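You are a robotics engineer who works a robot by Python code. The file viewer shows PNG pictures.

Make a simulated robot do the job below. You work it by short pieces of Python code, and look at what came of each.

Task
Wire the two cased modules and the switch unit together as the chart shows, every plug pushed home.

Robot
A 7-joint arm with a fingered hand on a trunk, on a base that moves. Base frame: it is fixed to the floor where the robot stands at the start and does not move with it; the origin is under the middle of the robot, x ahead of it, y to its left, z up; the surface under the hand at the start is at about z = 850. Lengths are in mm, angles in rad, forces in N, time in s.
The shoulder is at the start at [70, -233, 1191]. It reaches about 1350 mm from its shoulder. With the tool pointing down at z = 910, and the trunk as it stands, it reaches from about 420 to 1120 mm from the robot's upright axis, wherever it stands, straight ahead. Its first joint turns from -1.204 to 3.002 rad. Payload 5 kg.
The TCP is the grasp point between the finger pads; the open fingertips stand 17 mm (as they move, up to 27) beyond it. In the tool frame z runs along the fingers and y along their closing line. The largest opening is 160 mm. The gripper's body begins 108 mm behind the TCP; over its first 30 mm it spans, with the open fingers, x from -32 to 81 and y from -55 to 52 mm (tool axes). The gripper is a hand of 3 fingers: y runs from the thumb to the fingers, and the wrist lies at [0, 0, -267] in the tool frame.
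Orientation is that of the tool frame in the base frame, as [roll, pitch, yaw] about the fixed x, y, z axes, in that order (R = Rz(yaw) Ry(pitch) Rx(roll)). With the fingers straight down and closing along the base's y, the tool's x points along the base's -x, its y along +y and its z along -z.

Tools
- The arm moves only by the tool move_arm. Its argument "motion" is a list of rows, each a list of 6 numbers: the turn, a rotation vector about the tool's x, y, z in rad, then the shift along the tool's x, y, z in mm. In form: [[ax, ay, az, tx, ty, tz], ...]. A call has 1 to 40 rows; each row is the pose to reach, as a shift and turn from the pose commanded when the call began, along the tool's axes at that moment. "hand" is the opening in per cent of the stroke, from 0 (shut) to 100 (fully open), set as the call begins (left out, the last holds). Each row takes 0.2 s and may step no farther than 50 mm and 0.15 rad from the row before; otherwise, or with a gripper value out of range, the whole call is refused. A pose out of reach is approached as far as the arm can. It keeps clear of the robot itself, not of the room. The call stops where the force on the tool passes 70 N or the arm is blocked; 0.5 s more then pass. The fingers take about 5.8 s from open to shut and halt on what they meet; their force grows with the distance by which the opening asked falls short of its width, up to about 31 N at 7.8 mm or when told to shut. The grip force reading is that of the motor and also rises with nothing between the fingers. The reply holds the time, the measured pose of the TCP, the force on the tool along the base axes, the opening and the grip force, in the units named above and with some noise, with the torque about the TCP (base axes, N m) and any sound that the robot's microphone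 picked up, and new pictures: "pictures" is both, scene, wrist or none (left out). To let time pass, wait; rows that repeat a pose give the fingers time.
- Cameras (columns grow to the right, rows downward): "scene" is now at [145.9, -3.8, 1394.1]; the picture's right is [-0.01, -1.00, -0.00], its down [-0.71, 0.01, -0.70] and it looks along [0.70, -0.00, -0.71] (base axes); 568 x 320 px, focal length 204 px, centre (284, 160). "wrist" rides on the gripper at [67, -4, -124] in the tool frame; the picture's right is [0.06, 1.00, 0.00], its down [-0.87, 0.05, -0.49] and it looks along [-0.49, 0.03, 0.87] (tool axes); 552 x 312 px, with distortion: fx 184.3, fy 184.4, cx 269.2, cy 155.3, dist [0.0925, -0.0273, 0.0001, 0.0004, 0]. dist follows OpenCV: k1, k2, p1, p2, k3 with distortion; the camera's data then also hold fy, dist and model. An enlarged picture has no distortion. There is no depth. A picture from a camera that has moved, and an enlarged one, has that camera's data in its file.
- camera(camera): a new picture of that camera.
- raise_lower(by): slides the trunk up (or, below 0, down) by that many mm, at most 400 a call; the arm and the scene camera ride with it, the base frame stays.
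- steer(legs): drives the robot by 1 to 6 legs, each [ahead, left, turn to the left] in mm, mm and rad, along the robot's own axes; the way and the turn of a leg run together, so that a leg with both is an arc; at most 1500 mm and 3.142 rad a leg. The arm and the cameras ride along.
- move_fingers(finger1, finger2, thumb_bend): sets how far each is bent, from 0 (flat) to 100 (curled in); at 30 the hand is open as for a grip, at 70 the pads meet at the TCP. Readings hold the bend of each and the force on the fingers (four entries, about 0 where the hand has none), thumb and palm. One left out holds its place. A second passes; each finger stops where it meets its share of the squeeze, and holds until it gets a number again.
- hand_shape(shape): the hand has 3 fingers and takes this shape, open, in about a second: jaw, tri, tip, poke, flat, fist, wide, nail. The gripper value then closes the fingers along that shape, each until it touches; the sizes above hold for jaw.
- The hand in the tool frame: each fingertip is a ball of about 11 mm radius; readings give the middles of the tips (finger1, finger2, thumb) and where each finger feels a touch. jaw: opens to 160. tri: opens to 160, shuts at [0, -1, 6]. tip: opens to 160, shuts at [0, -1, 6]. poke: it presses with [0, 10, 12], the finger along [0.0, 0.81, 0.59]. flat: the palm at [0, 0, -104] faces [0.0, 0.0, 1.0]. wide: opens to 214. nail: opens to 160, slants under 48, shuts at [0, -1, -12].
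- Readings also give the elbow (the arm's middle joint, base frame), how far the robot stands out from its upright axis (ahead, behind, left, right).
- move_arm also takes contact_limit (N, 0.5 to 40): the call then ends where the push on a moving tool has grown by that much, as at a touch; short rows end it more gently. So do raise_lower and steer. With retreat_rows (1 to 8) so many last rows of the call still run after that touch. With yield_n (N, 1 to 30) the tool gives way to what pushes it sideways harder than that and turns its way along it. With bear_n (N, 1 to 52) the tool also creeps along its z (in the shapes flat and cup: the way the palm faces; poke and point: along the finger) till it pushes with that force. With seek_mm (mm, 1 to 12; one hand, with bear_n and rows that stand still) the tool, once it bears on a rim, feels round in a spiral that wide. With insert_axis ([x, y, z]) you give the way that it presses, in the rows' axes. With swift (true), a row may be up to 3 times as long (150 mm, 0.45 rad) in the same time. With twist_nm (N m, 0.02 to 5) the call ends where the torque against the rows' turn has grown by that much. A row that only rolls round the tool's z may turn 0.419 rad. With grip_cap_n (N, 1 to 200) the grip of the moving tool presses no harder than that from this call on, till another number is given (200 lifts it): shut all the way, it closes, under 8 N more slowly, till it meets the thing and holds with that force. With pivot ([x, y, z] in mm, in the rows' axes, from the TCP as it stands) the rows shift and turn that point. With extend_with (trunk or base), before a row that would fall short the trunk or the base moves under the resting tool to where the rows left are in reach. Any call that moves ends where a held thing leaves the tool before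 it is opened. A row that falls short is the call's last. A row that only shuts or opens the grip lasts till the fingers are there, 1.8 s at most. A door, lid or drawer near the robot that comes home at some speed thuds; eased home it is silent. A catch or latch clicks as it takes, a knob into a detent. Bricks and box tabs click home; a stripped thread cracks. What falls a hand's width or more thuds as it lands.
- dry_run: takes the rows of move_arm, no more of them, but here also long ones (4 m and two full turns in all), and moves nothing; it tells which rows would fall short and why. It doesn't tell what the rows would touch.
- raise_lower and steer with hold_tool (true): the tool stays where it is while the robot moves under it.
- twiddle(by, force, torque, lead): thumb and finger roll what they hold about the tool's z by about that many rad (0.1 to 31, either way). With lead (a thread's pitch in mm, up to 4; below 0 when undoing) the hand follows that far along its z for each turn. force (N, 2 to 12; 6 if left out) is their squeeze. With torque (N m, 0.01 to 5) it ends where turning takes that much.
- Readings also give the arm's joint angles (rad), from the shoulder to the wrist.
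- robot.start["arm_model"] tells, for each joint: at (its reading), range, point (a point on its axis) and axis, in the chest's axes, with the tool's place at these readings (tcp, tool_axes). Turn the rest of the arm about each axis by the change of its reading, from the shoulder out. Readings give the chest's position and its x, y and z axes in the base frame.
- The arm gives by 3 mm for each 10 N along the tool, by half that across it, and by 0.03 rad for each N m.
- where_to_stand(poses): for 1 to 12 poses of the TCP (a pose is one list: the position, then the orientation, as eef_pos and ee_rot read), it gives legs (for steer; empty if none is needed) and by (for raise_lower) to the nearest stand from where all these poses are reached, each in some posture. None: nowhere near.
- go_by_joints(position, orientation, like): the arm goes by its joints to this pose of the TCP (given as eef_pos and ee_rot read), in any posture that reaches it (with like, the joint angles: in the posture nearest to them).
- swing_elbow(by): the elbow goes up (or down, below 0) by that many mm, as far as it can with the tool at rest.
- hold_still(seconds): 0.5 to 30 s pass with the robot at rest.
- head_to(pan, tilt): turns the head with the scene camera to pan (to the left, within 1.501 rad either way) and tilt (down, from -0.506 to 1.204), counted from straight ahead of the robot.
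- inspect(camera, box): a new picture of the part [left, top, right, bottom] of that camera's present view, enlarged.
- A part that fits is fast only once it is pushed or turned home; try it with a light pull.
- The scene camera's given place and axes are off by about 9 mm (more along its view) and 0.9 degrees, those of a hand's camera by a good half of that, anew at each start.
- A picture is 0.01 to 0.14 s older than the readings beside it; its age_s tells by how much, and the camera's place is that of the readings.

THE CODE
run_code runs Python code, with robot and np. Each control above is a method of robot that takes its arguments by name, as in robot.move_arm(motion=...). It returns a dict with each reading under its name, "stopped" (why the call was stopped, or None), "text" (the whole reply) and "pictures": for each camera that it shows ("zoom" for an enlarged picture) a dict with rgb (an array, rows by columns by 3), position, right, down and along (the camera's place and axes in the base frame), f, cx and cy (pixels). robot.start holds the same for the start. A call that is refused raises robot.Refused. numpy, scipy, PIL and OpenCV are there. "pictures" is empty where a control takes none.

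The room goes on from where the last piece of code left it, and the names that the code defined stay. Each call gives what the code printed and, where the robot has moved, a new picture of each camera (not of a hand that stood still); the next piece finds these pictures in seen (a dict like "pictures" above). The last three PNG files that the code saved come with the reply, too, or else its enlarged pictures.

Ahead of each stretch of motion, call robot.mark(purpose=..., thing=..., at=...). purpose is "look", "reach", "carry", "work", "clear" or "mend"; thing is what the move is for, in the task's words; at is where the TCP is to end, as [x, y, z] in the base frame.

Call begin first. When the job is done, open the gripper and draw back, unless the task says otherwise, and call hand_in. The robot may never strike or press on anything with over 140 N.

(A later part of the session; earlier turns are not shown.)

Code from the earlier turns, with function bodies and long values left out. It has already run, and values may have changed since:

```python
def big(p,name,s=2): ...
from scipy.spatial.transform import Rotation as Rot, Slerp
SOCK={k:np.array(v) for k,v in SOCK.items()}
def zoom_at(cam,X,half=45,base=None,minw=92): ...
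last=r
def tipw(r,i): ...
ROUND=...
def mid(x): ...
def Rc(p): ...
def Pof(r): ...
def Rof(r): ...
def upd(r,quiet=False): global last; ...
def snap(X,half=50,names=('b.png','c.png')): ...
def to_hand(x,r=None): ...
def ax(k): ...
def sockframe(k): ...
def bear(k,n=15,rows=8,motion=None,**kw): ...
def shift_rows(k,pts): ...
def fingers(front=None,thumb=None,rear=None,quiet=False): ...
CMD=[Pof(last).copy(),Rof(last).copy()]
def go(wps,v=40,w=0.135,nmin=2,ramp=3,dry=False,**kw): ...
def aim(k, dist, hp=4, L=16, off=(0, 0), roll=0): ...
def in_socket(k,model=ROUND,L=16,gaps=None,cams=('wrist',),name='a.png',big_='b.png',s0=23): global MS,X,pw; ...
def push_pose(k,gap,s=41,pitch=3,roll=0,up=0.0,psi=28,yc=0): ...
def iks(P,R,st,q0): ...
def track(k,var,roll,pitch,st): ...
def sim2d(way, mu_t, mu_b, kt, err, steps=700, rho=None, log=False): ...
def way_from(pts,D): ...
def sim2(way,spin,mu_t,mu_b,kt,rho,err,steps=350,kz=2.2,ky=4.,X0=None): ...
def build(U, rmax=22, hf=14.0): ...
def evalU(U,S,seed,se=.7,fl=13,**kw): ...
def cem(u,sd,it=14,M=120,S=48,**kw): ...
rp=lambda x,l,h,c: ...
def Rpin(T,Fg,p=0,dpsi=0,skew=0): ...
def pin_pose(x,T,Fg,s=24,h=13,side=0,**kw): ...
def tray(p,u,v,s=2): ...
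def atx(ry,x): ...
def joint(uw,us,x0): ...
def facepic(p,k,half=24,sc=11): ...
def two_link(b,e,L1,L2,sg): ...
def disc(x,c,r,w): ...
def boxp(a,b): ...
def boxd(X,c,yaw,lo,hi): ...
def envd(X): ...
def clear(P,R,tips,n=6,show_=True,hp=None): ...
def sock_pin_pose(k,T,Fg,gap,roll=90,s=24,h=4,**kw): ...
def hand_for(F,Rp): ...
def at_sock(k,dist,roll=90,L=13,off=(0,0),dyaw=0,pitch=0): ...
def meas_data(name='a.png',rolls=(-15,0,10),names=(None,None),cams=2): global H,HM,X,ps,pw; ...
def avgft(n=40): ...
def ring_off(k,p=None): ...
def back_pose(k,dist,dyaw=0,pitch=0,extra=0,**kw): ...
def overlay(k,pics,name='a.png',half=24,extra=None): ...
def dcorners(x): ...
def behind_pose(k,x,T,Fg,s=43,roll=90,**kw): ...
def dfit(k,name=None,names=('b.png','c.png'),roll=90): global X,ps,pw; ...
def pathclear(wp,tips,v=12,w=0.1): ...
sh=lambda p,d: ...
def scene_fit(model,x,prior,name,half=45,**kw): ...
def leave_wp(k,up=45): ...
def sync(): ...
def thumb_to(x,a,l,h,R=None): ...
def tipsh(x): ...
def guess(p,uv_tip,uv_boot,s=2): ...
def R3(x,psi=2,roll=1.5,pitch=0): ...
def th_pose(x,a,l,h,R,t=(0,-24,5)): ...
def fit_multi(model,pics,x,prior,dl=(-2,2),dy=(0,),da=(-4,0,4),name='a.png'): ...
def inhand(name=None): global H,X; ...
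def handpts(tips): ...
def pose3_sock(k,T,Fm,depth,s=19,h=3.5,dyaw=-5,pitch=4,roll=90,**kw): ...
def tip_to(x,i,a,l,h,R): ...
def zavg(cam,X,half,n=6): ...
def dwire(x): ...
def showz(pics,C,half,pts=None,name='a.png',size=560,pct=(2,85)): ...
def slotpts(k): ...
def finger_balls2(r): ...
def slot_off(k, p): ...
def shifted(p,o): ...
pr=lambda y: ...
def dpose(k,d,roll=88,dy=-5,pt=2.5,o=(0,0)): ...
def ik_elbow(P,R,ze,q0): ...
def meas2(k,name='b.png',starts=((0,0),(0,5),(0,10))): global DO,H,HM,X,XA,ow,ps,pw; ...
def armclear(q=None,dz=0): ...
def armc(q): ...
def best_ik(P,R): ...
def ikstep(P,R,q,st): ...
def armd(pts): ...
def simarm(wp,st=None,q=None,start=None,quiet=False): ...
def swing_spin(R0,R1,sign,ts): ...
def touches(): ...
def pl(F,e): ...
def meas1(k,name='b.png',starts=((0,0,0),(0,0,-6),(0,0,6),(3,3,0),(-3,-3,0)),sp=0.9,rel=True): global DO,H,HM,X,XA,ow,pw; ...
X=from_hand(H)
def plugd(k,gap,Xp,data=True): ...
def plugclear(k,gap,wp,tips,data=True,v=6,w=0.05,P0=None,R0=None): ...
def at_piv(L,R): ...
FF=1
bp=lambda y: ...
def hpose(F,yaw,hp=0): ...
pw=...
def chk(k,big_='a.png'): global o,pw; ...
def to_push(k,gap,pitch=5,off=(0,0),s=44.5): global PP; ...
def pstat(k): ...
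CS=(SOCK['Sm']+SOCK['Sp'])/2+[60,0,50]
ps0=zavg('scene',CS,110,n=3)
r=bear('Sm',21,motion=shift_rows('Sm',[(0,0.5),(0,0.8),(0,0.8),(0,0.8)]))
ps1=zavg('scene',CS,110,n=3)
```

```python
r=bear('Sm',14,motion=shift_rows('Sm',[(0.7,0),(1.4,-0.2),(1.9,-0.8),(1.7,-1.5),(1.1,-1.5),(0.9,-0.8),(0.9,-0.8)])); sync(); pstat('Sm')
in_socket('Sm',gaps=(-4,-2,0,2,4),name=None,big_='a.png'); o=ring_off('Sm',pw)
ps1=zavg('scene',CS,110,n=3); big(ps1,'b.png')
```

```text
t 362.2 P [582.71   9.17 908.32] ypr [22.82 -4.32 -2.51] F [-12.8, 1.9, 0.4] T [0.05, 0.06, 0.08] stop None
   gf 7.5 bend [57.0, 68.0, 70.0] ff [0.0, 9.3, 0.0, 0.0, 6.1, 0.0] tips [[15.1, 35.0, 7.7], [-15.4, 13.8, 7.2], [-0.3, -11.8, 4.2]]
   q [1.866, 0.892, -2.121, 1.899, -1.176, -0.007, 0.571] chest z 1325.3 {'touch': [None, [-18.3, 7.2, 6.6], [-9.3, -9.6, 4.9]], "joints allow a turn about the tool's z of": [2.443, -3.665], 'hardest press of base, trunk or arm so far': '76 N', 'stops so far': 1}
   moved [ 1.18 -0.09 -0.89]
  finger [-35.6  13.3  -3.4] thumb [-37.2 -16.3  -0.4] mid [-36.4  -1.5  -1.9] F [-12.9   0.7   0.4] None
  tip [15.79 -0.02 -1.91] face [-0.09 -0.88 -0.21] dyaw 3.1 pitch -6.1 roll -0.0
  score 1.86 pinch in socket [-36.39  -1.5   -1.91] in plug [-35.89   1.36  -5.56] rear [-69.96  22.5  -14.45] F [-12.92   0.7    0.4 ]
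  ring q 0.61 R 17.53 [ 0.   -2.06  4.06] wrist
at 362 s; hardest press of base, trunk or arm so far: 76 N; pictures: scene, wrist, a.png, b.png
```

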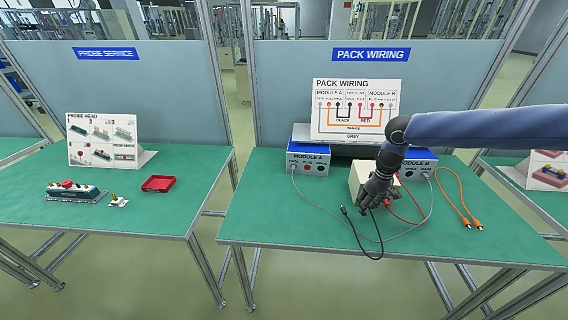

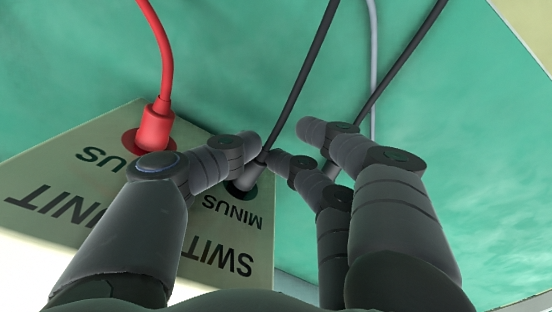

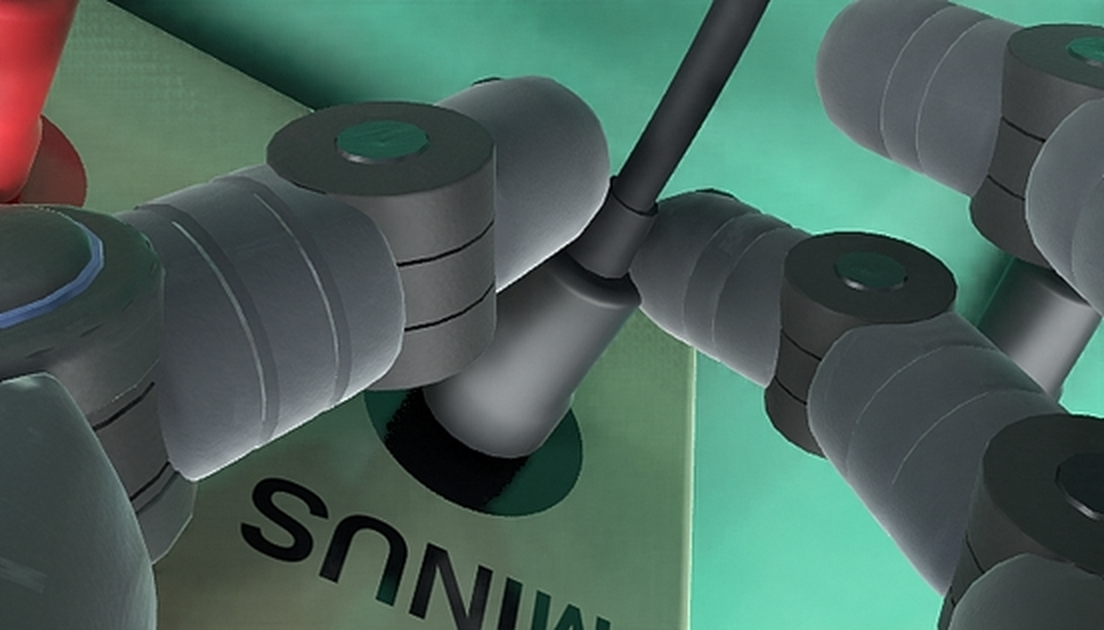

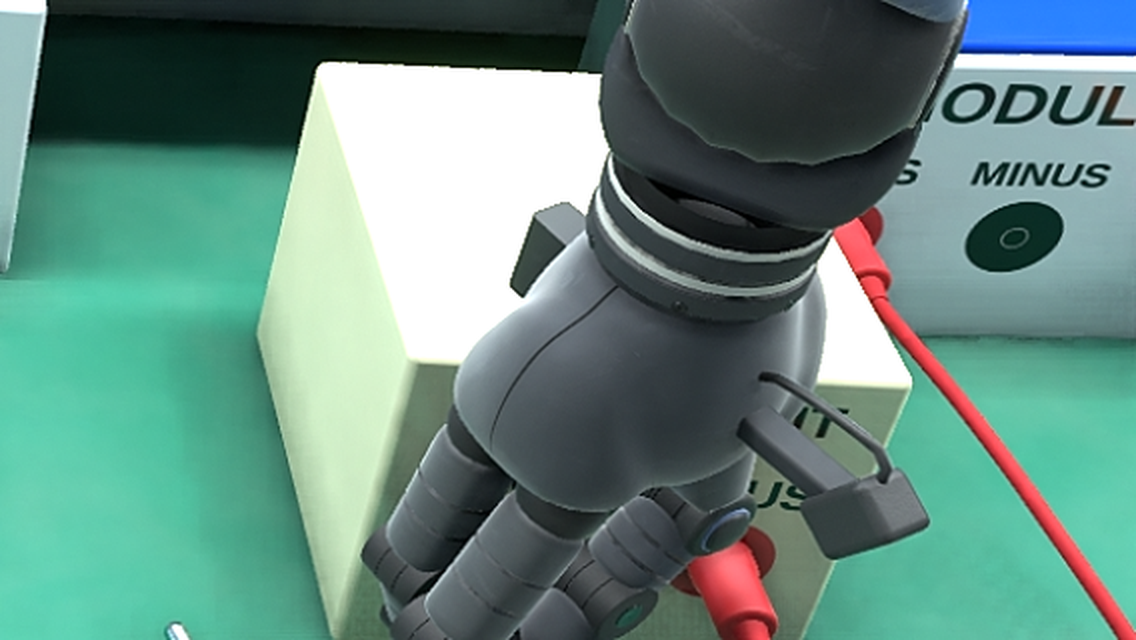

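```python
r=bear('Sm',15.5,motion=shift_rows('Sm',[(0.5,0.2),(1.0,0.5),(1.3,0.8),(1.3,0.5),(1.0,0.1),(1.0,0.1)])); sync(); pstat('Sm')
in_socket('Sm',gaps=(-6,-4,-2,0,2),name=None,big_='a.png'); o=ring_off('Sm',pw)
ps1=zavg('scene',CS,110,n=3); big(ps1,'b.png')
```

```text
t 363.6 P [586.76  10.25 909.29] ypr [22.85 -4.23 -2.44] F [-13.9, 3.3, -0.6] T [0.04, 0.06, 0.11] stop None
   gf 8.5 bend [57.0, 68.0, 70.0] ff [0.0, 9.8, 0.0, 0.1, 7.0, 0.0] tips [[15.1, 35.0, 7.7], [-15.4, 13.8, 7.2], [-0.3, -11.8, 4.2]]
   q [1.864, 0.89, -2.119, 1.892, -1.176, -0.003, 0.569] chest z 1325.3 {'touch': [None, [-18.1, 6.9, 7.6], [-8.9, -9.2, 5.9]], "joints allow a turn about the tool's z of": [2.443, -3.665], 'heard': 'snap', 'hardest press of base, trunk or arm so far': '76 N', 'stops so far': 1}
   moved [3.92 1.45 0.97]
  finger [-31.7  14.8  -2.4] thumb [-33.2 -14.9   0.5] mid [-32.5  -0.   -1. ] F [-14.1   2.   -0.6] snap
  tip [20.93  0.27  0.93] face [4.94 0.34 0.39] dyaw -0.2 pitch 1.9 roll 0.0
  score 2.04 pinch in socket [-32.48  -0.04  -0.96] in plug [-37.44  -0.53  -0.1 ] rear [-73.62  18.51  -4.02] F [-14.15   2.    -0.6 ]
  ring q 0.62 R 16.68 [ 0.   -0.79  7.12] wrist
at 364 s; hardest press of base, trunk or arm so far: 76 N; pictures: scene, wrist, a.png, b.png
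```

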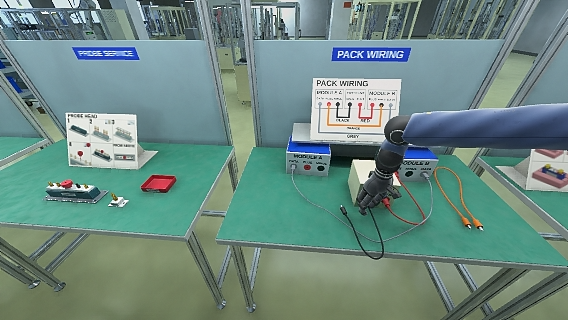

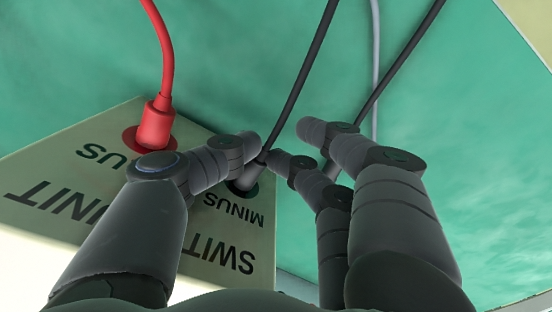

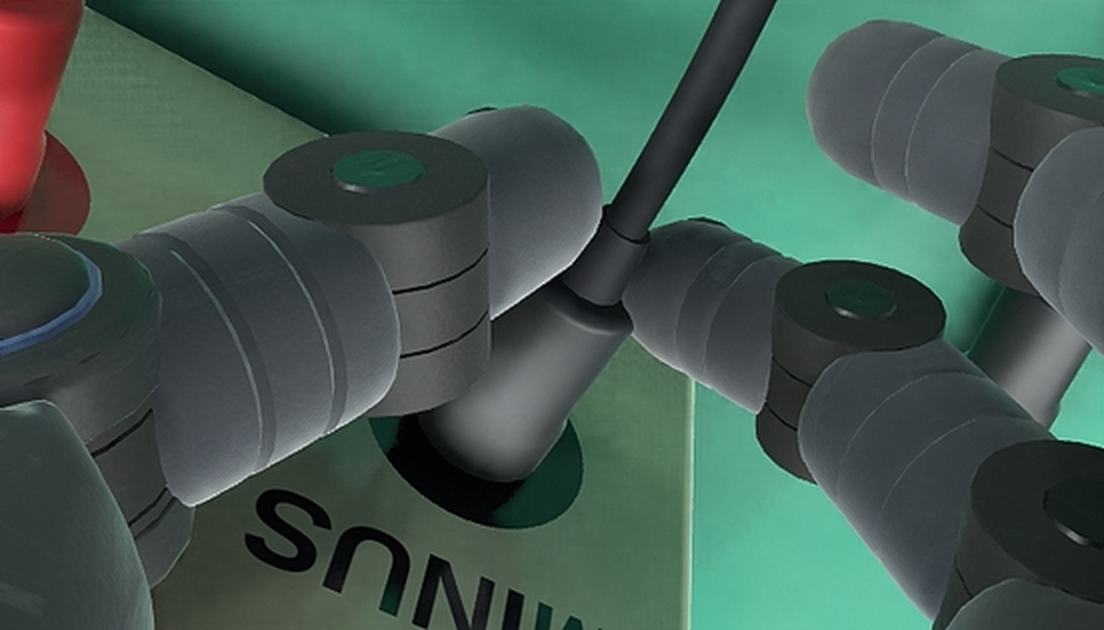

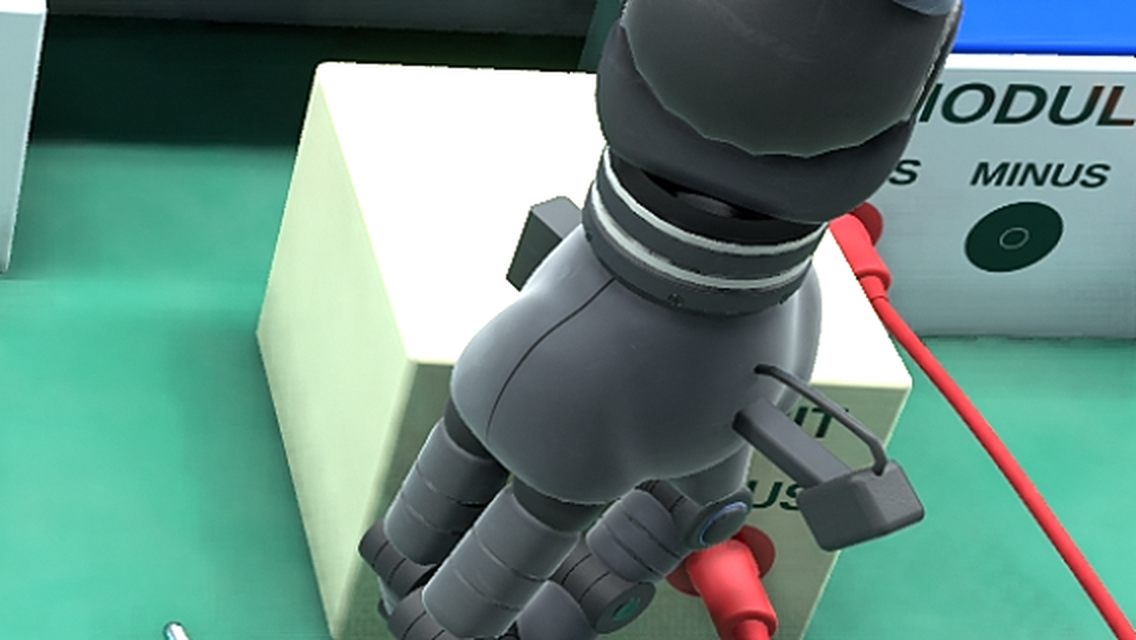

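```python
SOCK['Sm']=SOCK['Sm']+ax('Sm')*4.9; SOCK['Sp']=SOCK['Sp']+ax('Sm')*4.0
pk=zavg('scene',np.array([600,100,860.]),50,n=3); big(pk,'a.png')
pk1=zavg('scene',np.array([560,80,860.]),190,n=2); big(pk1,'b.png')
```

```text
at 364 s; hardest press of base, trunk or arm so far: 76 N; pictures: a.png, b.png
```

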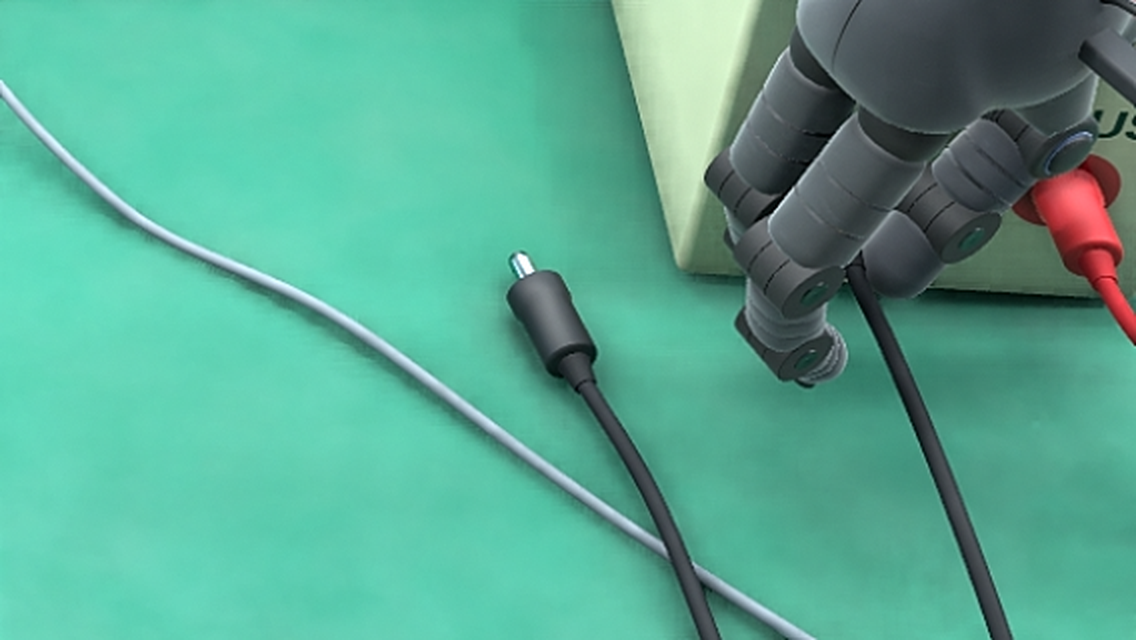

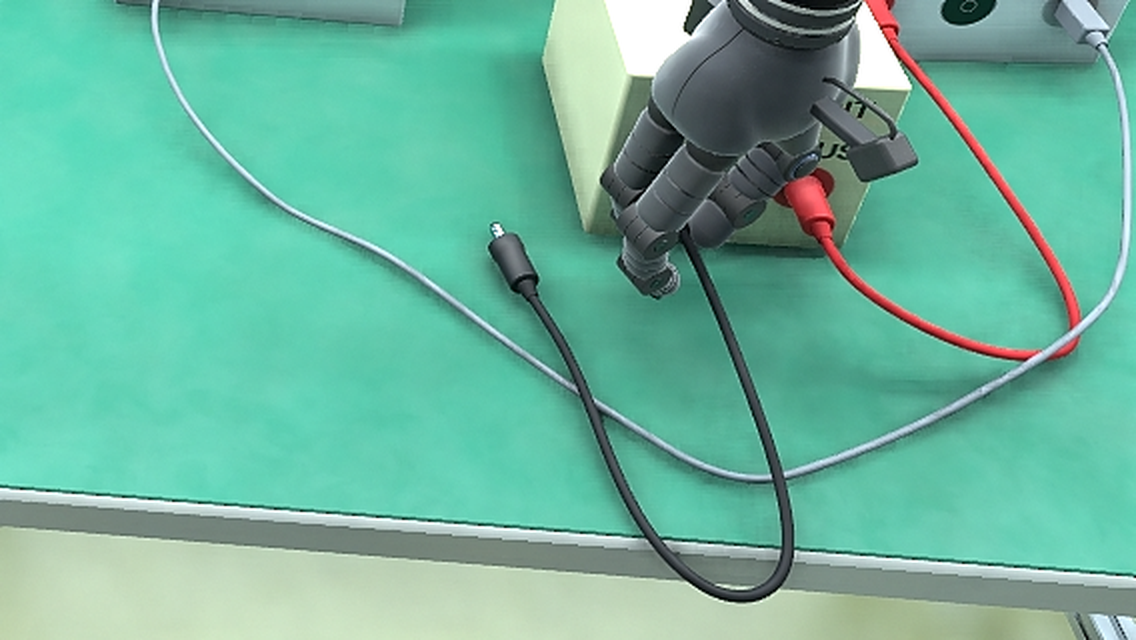

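```python
x=guess(pk,(516,251),(585,388)); 
KB=fit_multi(ROUND,[pk],x,bp,dl=(-1,1),da=(-5,-2,1,4),name='a.png')
Rk=R3(KB,psi=2,roll=1); TO=[[15,25,6],[-15,25,6],[0,-24,5]]
g=th_pose(KB,-18.5,23.3,14,Rk); clear(*g,TO)
hp=handpts(TO); print(sorted([(round(float(min(a.min() for a in plugd('Sm',0,g[0]+p@g[1].T,False))),1),n) for n,p in hp.items()])[:4])
P0,R0=Pof(last).copy(),Rof(last).copy(); sl=Slerp([0,1],Rot.from_matrix([R0,Rk]))
tg=th_pose(KB,-18.5,23.3,36,Rk)
wp=[(P0-ax('Sm')*4,R0),(P0-ax('Sm')*10+[0,0,14],R0),(P0-ax('Sm')*12+[0,12,36],sl(0.2).as_matrix()),(np.r_[tg[0][0]-6,tg[0][1]-22,P0[2]+34],sl(0.7).as_matrix()),(tg[0]+[0,0,22],Rk),tg]
sync(); plugclear('Sm',0,wp,TO,False); pathclear(wp,TO); print(tg[0])
```

```text
plug F [620.32 107.89 860.29] ypr [10.03  0.51 -0.  ] sd [0.63 0.28 0.5  1.1  1.93 0.5 ] shift [] cost 3.0
    [(0.0, 'thnail', 'bench'), (1.3, 'f1nail', 'bench'), (1.3, 'f2nail', 'bench'), (3.0, 'thtip', 'bench'), (3.6, 'thj2', 'S'), (3.8, 'f1tip', 'bench')]
[(10.5, 'thj2'), (12.8, 'thprox'), (36.4, 'thj1'), (59.4, 'thtip')]
    [(1.8, 'f1tip', 'cable'), (9.5, 'f1nail', 'cable'), (15.3, 'thtip', 'plug'), (17.6, 'thnail', 'plug'), (16.6, 'thnail', 'plug'), (14.3, 'thnail', 'plug'), (16.6, 'thnail', 'plug'), (22.5, 'thtip', 'plug'), (29.0, 'thtip', 'plug'), (36.3, 'thtip', 'plug'), (41.9, 'thtip', 'plug'), (40.9, 'thj1', 'plug'), (39.0, 'thj1', 'plug'), (35.2, 'thj1', 'plug'), (27.3, 'thj2', 'plug')] min (1.8, 'f1tip', 'cable')
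   min clearance (3.4, 'thj2', 'S') at 11 of 15 end (3.6, 'thj2', 'S')
[601.17 105.11 891.72]
at 364 s; hardest press of base, trunk or arm so far: 76 N; pictures: a.png
```

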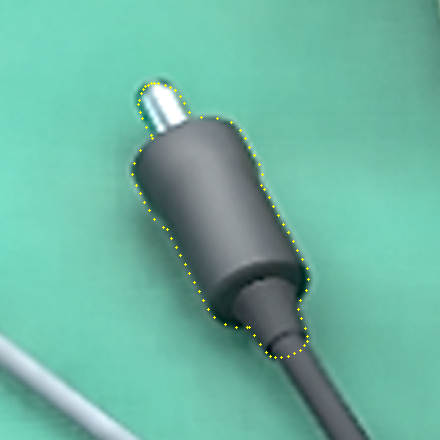

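```python
Rk=R3(KB,psi=-2,roll=0,pitch=3.5)
g=th_pose(KB,-19.5,23.3,14,Rk); clear(*g,TO,8)
print(sorted([(round(float(min(a.min() for a in plugd('Sm',0,g[0]+p@g[1].T,False))),1),n) for n,p in hp.items()])[:2])
robot.mark(purpose='clear',thing='black plug pushed home',at=[float(v) for v in P0-ax('Sm')*12+[0,0,30]])
F=np.array(last['force']); CMD[0]=Pof(last)-ax('Sm')*(F@ax('Sm'))*0.45
r=go([(P0-ax('Sm')*4,R0),(P0-ax('Sm')*9+[0,0,12],R0),(P0-ax('Sm')*11+[0,4,30],R0)],v=14,ramp=2,hand=17)
sync(); sl=Slerp([0,1],Rot.from_matrix([CMD[1],Rk])); tg=th_pose(KB,-20.5,23.3,36,Rk)
wp=[(np.r_[tg[0][0]-14,tg[0][1]-35,P0[2]+34],sl(0.7).as_matrix()),(tg[0]+[-2,-2,22],Rk),tg]
plugclear('Sm',0,wp,TO,False); res=pathclear(wp,TO)
robot.mark(purpose='reach',thing='other black plug',at=[float(v) for v in g[0]])
r=go(wp,v=18,ramp=2)
pw,ps=snap(mid(KB),50,('a.png','c.png'))
KB=fit_multi(ROUND,[pw,pk],KB,bp,dl=(-1.5,1.5),da=(-3,0,3),name='b.png'); tipsh(KB); clear(Pof(last),Rof(last),last['fingertips'],3)
```

```text
[(-0.7, 'f1nail', 'bench'), (-0.3, 'thnail', 'bench'), (1.2, 'f2nail', 'bench'), (2.2, 'f1tip', 'bench'), (3.0, 'thtip', 'bench'), (4.0, 'f2tip', 'bench'), (11.1, 'thj2', 'S'), (12.9, 'thprox', 'S')]
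[(11.4, 'thj2'), (12.2, 'thprox')]
t 365.1 P [571.3   15.62 938.08] ypr [22.5  -4.44 -2.63] F [-0.3, -0.3, 0.4] T [-0.01, -0.02, -0.04] stop None
   gf 0.1 bend [60.0, 63.0, 63.0] ff [0.1, 0.1, 0.0, 0.0, 0.0, 0.0] tips [[15.3, 30.7, 7.4], [-15.0, 24.5, 6.8], [0.1, -25.5, 5.1]]
   q [1.901, 0.911, -2.093, 1.948, -1.222, 0.005, 0.607] chest z 1325.6 {"joints allow a turn about the tool's z of": [2.443, -3.665], 'hardest press of base, trunk or arm so far': '76 N', 'stops so far': 1}
   miss cam [-4.5   0.35 -1.21] eef [-4.4  -0.27 -0.99] rot [-0.08 -0.27 -0.37]
    [(16.9, 'thnail', 'plug'), (14.4, 'thnail', 'plug'), (12.8, 'thnail', 'plug'), (12.3, 'thnail', 'plug'), (13.0, 'thnail', 'plug'), (14.9, 'thnail', 'plug'), (17.8, 'thnail', 'plug'), (21.4, 'thnail', 'plug'), (25.0, 'thtip', 'plug'), (28.5, 'thtip', 'plug'), (31.2, 'thtip', 'plug'), (33.5, 'thtip', 'plug'), (35.8, 'thtip', 'plug'), (38.2, 'thj1', 'plug'), (38.0, 'thj1', 'plug'), (37.9, 'thj1', 'plug'), (37.3, 'thj1', 'plug'), (36.3, 'thj1', 'plug'), (35.0, 'thj1', 'plug'), (32.6, 'thj2', 'plug'), (27.7, 'thj2', 'plug'), (24.6, 'thj2', 'plug')] min (12.3, 'thnail', 'plug')
   min clearance (12.1, 'thj2', 'S') at 11 of 12 end (12.1, 'thj2', 'S')
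t 367.2 P [601.87 106.15 893.13] ypr [ 8.37 -3.6   0.09] F [-0.7, 0.4, -0.7] T [0.03, 0.01, -0.03] stop None
   gf 0.0 bend [63.0, 63.0, 63.0] ff [0.1, 0.0, 0.0, 0.0, 0.0, 0.2] tips [[14.8, 23.9, 6.0], [-14.8, 23.0, 7.5], [0.1, -25.5, 5.1]]
   q [1.798, 0.745, -2.059, 1.859, -1.166, 0.01, 0.941] chest z 1326.0 {"joints allow a turn about the tool's z of": [2.094, -4.014], 'hardest press of base, trunk or arm so far': '76 N', 'stops so far': 1}
   miss cam [1.33 1.06 1.79] eef [1.27 0.61 0.76] rot [-0.02 -0.1   0.34]
plug F [619.53 107.04 860.42] ypr [10.76  0.85 -0.01] sd [0.27 0.13 0.42 0.32 1.02 0.5 ] shift [-1.3  -0.46] cost 5.0
[[-30.9, 26.9, 35.9], [-1.3, 24.8, 36.3], [-18.4, -23.1, 37.7]]
    [(10.4, 'thj2', 'S'), (12.3, 'thprox', 'S'), (16.8, 'thj1', 'S')]
at 367 s; hardest press of base, trunk or arm so far: 76 N; pictures: scene, wrist, a.png, c.png, b.png
```

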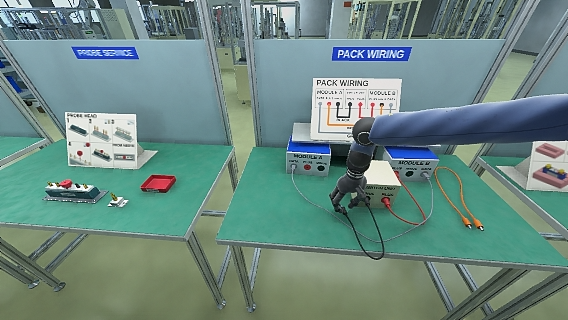

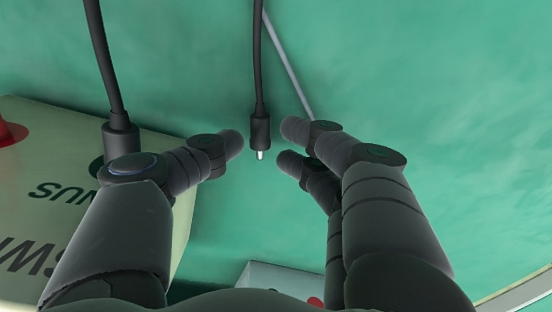

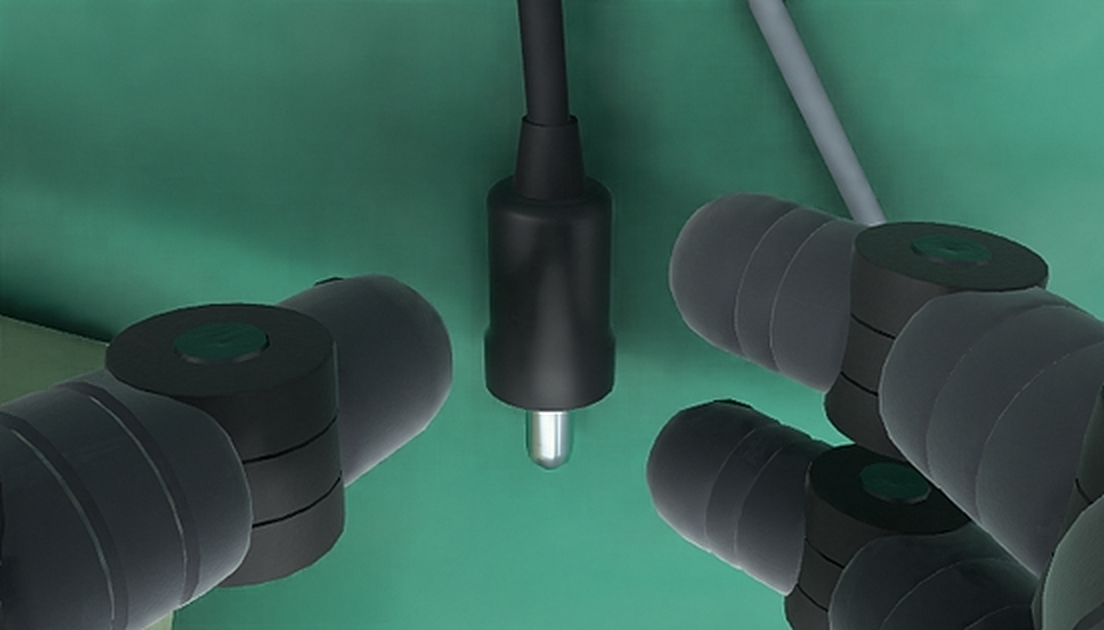

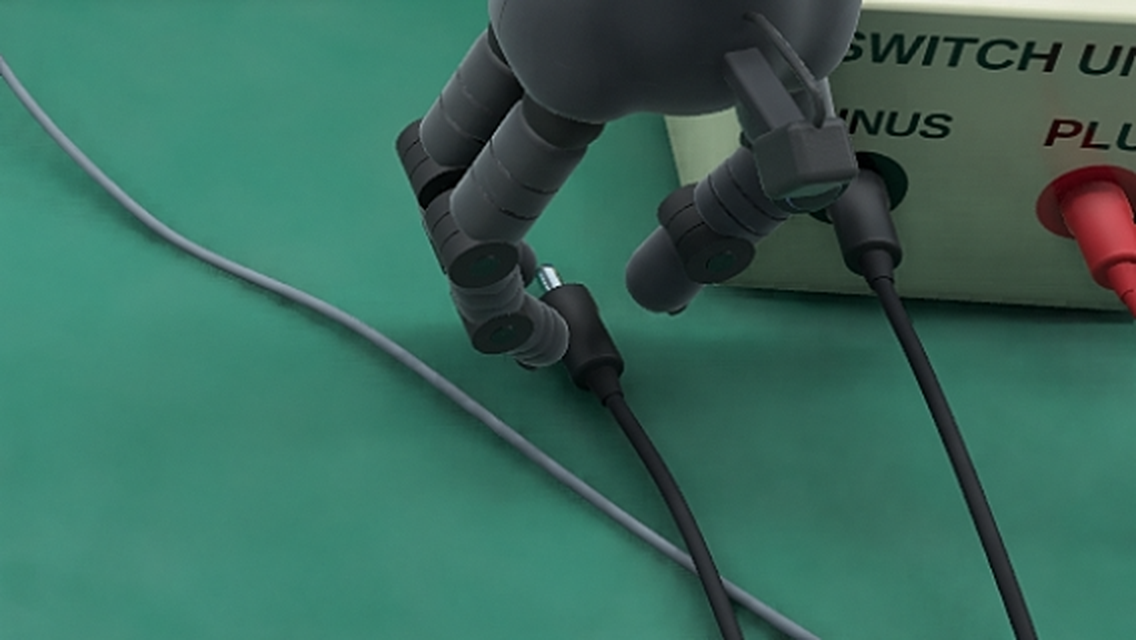

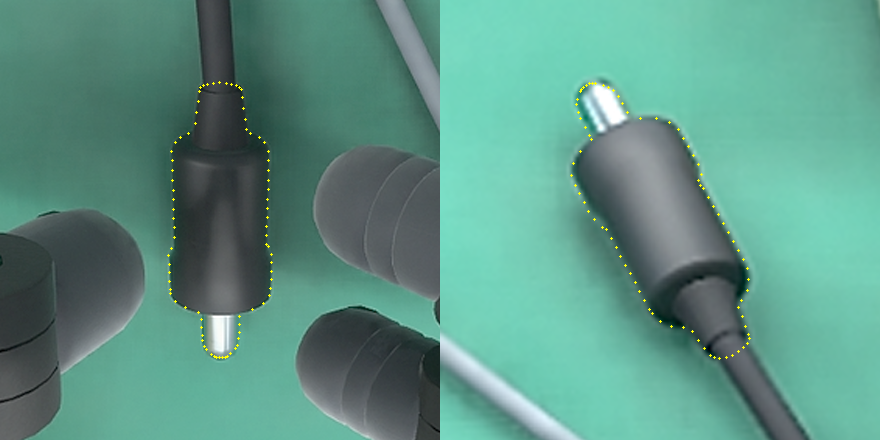

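```python
Rk=R3(KB,psi=0.5,roll=0.5,pitch=2.5); sync()
g=thumb_to(KB,-20.3,-24,14.3,Rk); clear(*g,last['fingertips'],8)
r=go([g],v=5,ramp=2,contact_limit=2.5)
T=tipsh(KB)
if T[:,2].max()<17:
    r=upd(robot.move_arm(motion=[[0]*6],hand=0,grip_cap_n=14)); sync()
    H=to_hand(KB); inhand('b.png'); print(X); pw,ps=snap(mid(X),50,('a.png',None))
```

```text
[(0.1, 'thnail', 'bench'), (0.2, 'f2nail', 'bench'), (0.4, 'f1nail', 'bench'), (3.0, 'f2tip', 'bench'), (3.2, 'f1tip', 'bench'), (3.3, 'thtip', 'bench'), (8.8, 'thj2', 'S'), (10.9, 'thprox', 'S')]
t 368.8 P [597.7  104.82 870.89] ypr [10.9  -2.43  0.61] F [0.5, -1.3, 1.0] T [0.02, 0.0, 0.02] stop None
   gf 0.0 bend [63.0, 63.0, 63.0] ff [0.0, 0.0, 0.0, 0.0, 0.0, 0.1] tips [[14.8, 23.9, 6.0], [-14.8, 23.0, 7.5], [0.1, -25.5, 5.1]]
   q [1.766, 0.744, -2.066, 1.84, -1.15, 0.012, 0.88] chest z 1326.0 {"joints allow a turn about the tool's z of": [2.094, -4.014], 'hardest press of base, trunk or arm so far': '76 N', 'stops so far': 1}
   miss cam [-1.27  0.2   0.97] eef [0.43 0.08 0.19] rot [ 0.12  0.1  -0.33]
[[-36.5, 25.8, 14.2], [-6.8, 25.0, 14.0], [-21.7, -23.6, 15.2]]
t 370.3 P [597.57 104.79 870.72] ypr [10.89 -2.46  0.6 ] F [0.0, -0.9, -0.4] T [-0.04, -0.02, -0.01] stop None
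   gf 9.4 bend [69.0, 67.0, 66.0] ff [3.7, 4.2, 0.1, 0.0, 7.5, 0.0] tips [[15.0, 13.3, 6.5], [-15.0, 16.9, 5.5], [-0.3, -19.5, 3.9]]
   q [1.766, 0.744, -2.066, 1.84, -1.15, 0.012, 0.88] chest z 1326.0 {'mean force': [-0.12, -0.06, 0.2], 'touch': [[10.7, 7.3, 8.1], [-15.0, 7.8, 6.9], [-0.4, -9.4, 6.9]], "joints allow a turn about the tool's z of": [2.094, -4.014], 'hardest press of base, trunk or arm so far': '76 N', 'stops so far': 1}
plug F [620.26 106.03 860.4 ] ypr [ 6.29 -1.39 -0.  ] sd [0.6  0.18 0.84 0.44 1.72 0.5 ] shift [] cost 1.4
[[-38.5, 13.4, 2.4], [-9.0, 19.4, 5.4], [-20.8, -18.1, 5.7]]
[620.26 106.03 860.4    6.29  -1.39  -0.  ]
at 370 s; hardest press of base, trunk or arm so far: 76 N; pictures: scene, wrist, b.png, a.png
```

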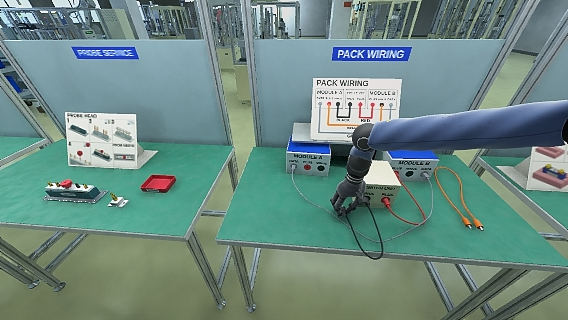

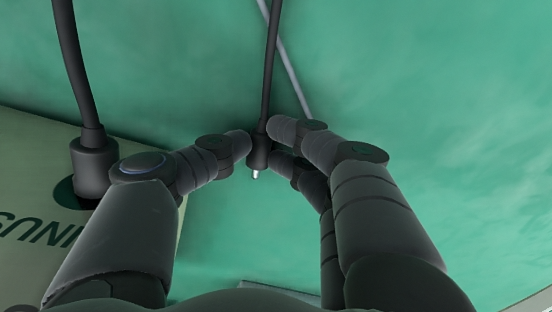

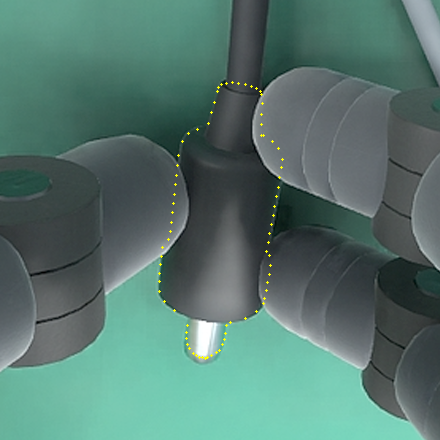

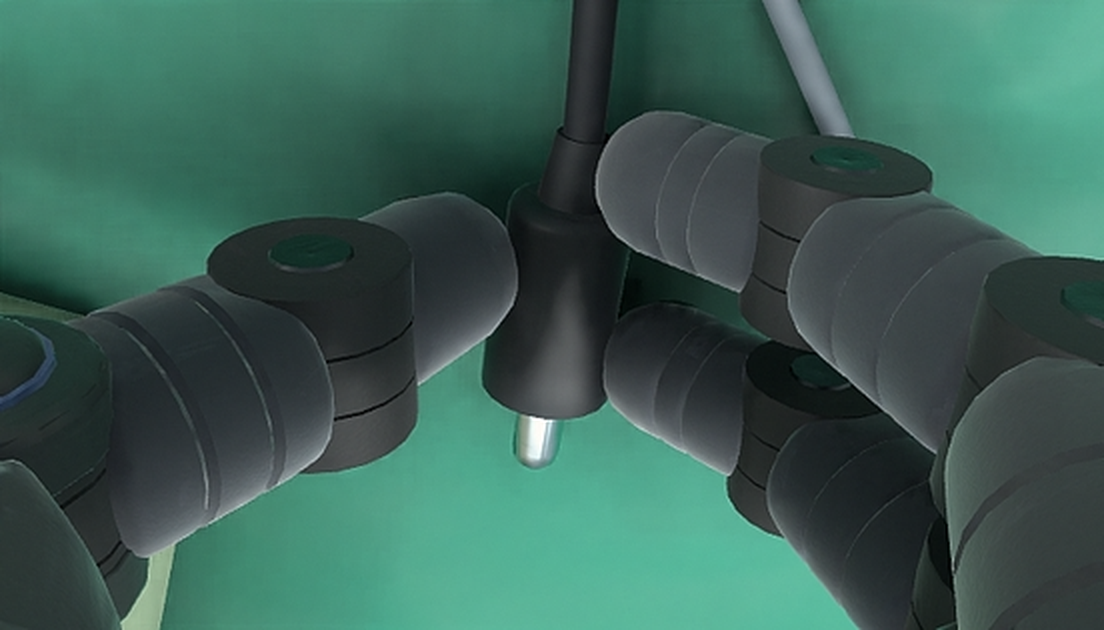

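```python
sync(); T=last['fingertips']
wp=[(CMD[0]+[-1,5,14],CMD[1]),hpose([628,142,890],8,3),hpose([720,172,900],2,4),aim('Am',12,hp=4)]
res=pathclear(wp,T); print([a for a in res[::3]]); simarm(wp); ok=go(wp,dry=True); clear(*aim('Am',-9,hp=4),T)
VAR='a'; clear(*push_pose('Am',0,s=33,pitch=7,yc=-1),[[15,35,6],[-15,13,6],[0,-11,5]])
if ok and min(a[0] for a in res[2:])>7:
    robot.mark(purpose='carry',thing='other black plug',at=[float(v) for v in wp[-1][0]])
    r=go(wp,v=14,w=0.1)
    chk('Am'); p=zoom_at('scene',np.array([700,100,870.]),170); big(p,'c.png')
```

```text
min clearance (8.4, 'f1nail', 'bench') at 0 of 22 end (27.1, 'f2tip', 'A')
[(8.4, 'f1nail', 'bench'), (16.5, 'thj2', 'S'), (33.0, 'thj2', 'S'), (37.0, 'f1nail', 'bench'), (39.0, 'f1nail', 'bench'), (41.2, 'f1nail', 'bench'), (43.0, 'f1nail', 'bench'), (27.1, 'f2tip', 'A')]
    sim q [ 1.73  0.42 -2.02  1.27 -1.21  0.19  0.93] worst (131, 'link', 'shelf') end (131, 'link', 'shelf') margin (0.26, 5) err 0.0 elbow [ 441.  -64. 1394.] j5 [ 757.  195. 1272.]
9 every row is in reach
    [(6.1, 'f2tip', 'A'), (6.4, 'f2j1', 'A'), (8.4, 'f2j2', 'A'), (8.7, 'f2prox', 'A'), (9.0, 'f2nail', 'A'), (15.5, 'thj1', 'A')]
    [(10.1, 'thj2', 'A'), (10.7, 'thprox', 'A'), (14.6, 'thj1', 'A'), (23.0, 'f2tip', 'A'), (24.1, 'thtip', 'A'), (24.7, 'f2nail', 'A')]
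t 374.8 P [794.53 179.91 914.7 ] ypr [-3.18 -3.98 -0.42] F [-0.7, -0.3, -0.3] T [0.01, -0.01, 0.0] stop None
   gf 9.8 bend [69.0, 67.0, 66.0] ff [3.2, 4.8, 0.1, 0.0, 7.7, 0.1] tips [[15.0, 13.3, 6.5], [-15.0, 16.9, 5.5], [-0.3, -19.5, 3.9]]
   q [1.738, 0.428, -2.016, 1.293, -1.21, 0.182, 0.935] chest z 1326.4 {'touch': [[10.4, 6.3, 8.1], [-15.0, 8.0, 6.8], [-0.2, -10.2, 6.9]], "joints allow a turn about the tool's z of": [2.094, -4.189], 'hardest press of base, trunk or arm so far': '76 N', 'stops so far': 1}
   miss cam [-0.99  0.46  0.15] eef [-0.91  1.85  0.05] rot [-0.1   0.01  0.36]
plug F [816.43 175.38 906.94] ypr [-8.36  5.58 -0.9 ] sd [0.51 0.17 0.75 0.39 1.96 0.5 ] shift [] cost 1.2
[[-37.8, 13.1, 4.0], [-8.2, 19.4, 4.3], [-19.5, -18.2, 5.7]]
  ring q 0.93 R 18.39 [-0.   -0.9  -0.69] wrist
  tip [-13.77   1.21   4.24] face [-29.69   1.25   2.68] dyaw -0.1 pitch 5.6 roll -0.9
at 375 s; hardest press of base, trunk or arm so far: 76 N; pictures: scene, wrist, b.png, a.png, c.png
```

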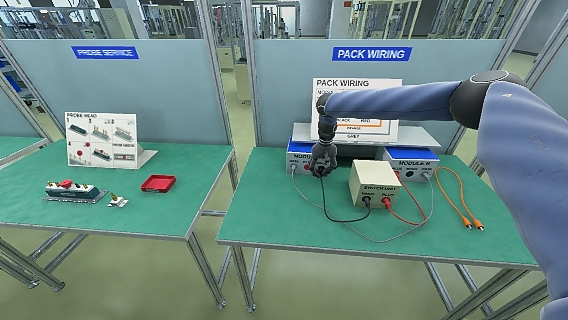

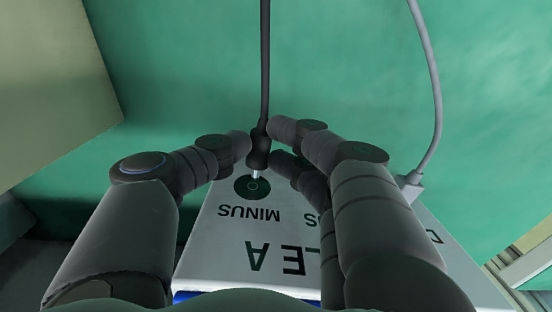

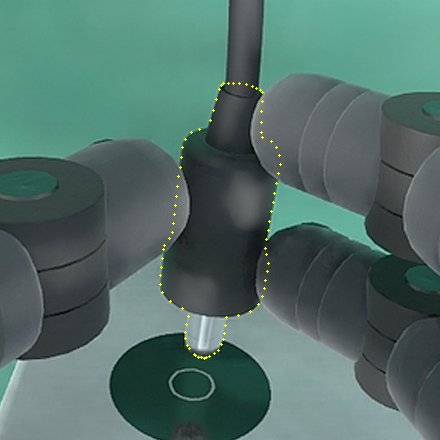

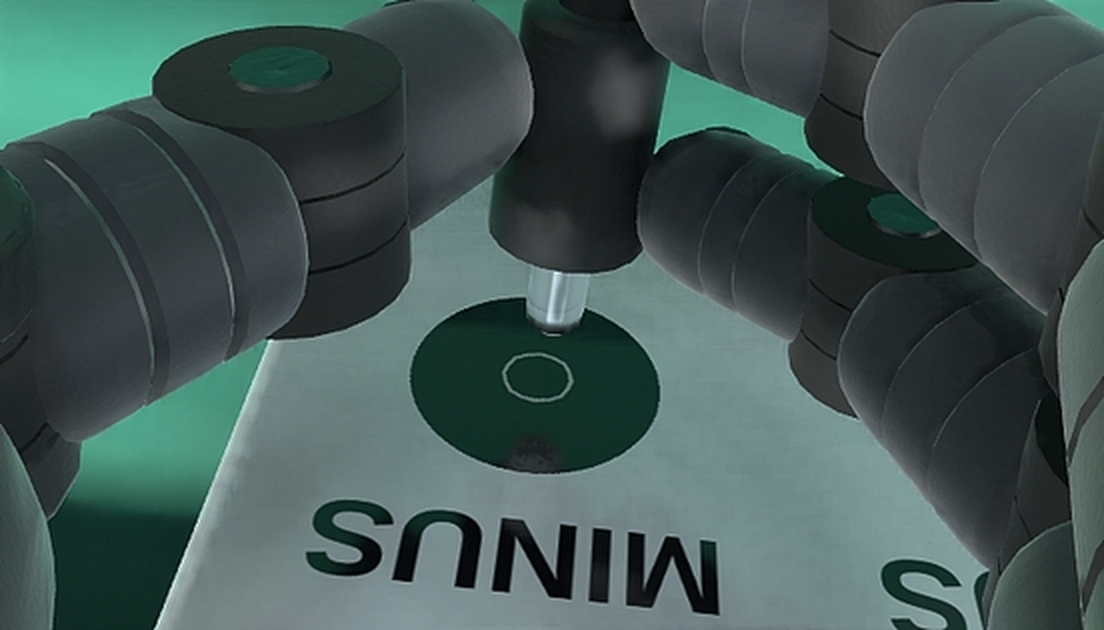

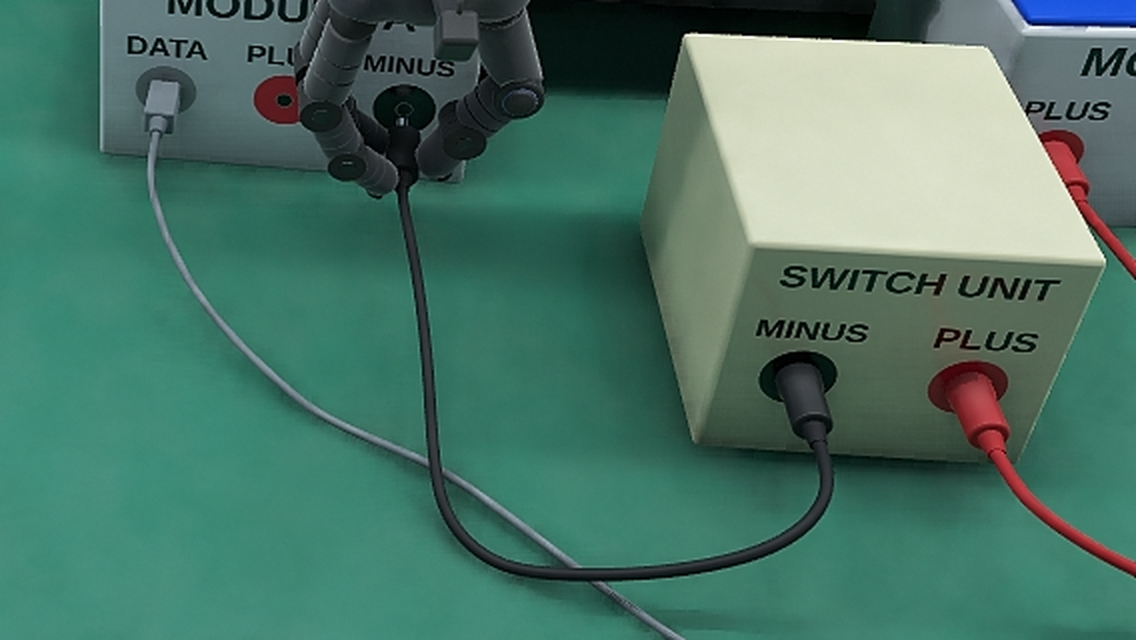

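```python
sync(); SF=sockframe('Am')
clear(*aim('Am',-8,hp=1.5),last['fingertips'],8)
tg=aim('Am',2.5,hp=1.5,off=(o[1],o[2]+0.3))
robot.mark(purpose='work',thing='black plug into module A',at=[float(v) for v in aim('Am',-8,hp=1.5)[0]])
r=go([tg],v=3,ramp=1,contact_limit=4)
chk('Am'); ps=zoom_at('scene',SOCK['Am'],40); big(ps,'c.png')
```

```text
[(6.2, 'f2j1', 'A'), (6.4, 'f2tip', 'A'), (6.9, 'f2j2', 'A'), (7.0, 'f2prox', 'A'), (9.9, 'f2nail', 'A'), (14.4, 'thj2', 'A'), (14.7, 'thj1', 'A'), (15.2, 'thprox', 'A')]
t 376.2 P [807.   175.22 910.56] ypr [-3.17 -1.47  0.09] F [0.4, -0.7, 0.6] T [0.02, 0.02, 0.03] stop None
   gf 9.8 bend [69.0, 67.0, 66.0] ff [3.3, 4.7, 0.1, 0.0, 7.6, 0.0] tips [[15.0, 13.3, 6.5], [-15.0, 16.9, 5.5], [-0.3, -19.5, 3.9]]
   q [1.724, 0.394, -2.023, 1.197, -1.23, 0.248, 0.874] chest z 1326.4 {'touch': [[9.6, 7.3, 8.4], [-14.6, 8.1, 7.2], [-0.2, -10.4, 6.9]], "joints allow a turn about the tool's z of": [2.269, -4.189], 'hardest press of base, trunk or arm so far': '76 N', 'stops so far': 1}
   miss cam [ 1.2  -1.73 -1.87] eef [ 3.   -1.46 -2.33] rot [ 0.22  0.01 -0.12]
plug F [828.51 170.87 901.82] ypr [-8.23  2.78 -0.63] sd [0.48 0.17 0.74 0.39 1.75 0.5 ] shift [] cost 0.5
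[[-37.7, 13.1, 3.9], [-8.1, 19.4, 4.3], [-19.5, -18.2, 5.6]]
  ring q 0.90 R 18.35 [ 0.   -1.98 -0.94] wrist
  tip [-1.1  -0.41 -1.41] face [-17.08  -0.4   -2.19] dyaw -0.0 pitch 2.8 roll -0.6
at 376 s; hardest press of base, trunk or arm so far: 76 N; pictures: scene, wrist, b.png, a.png, c.png
```

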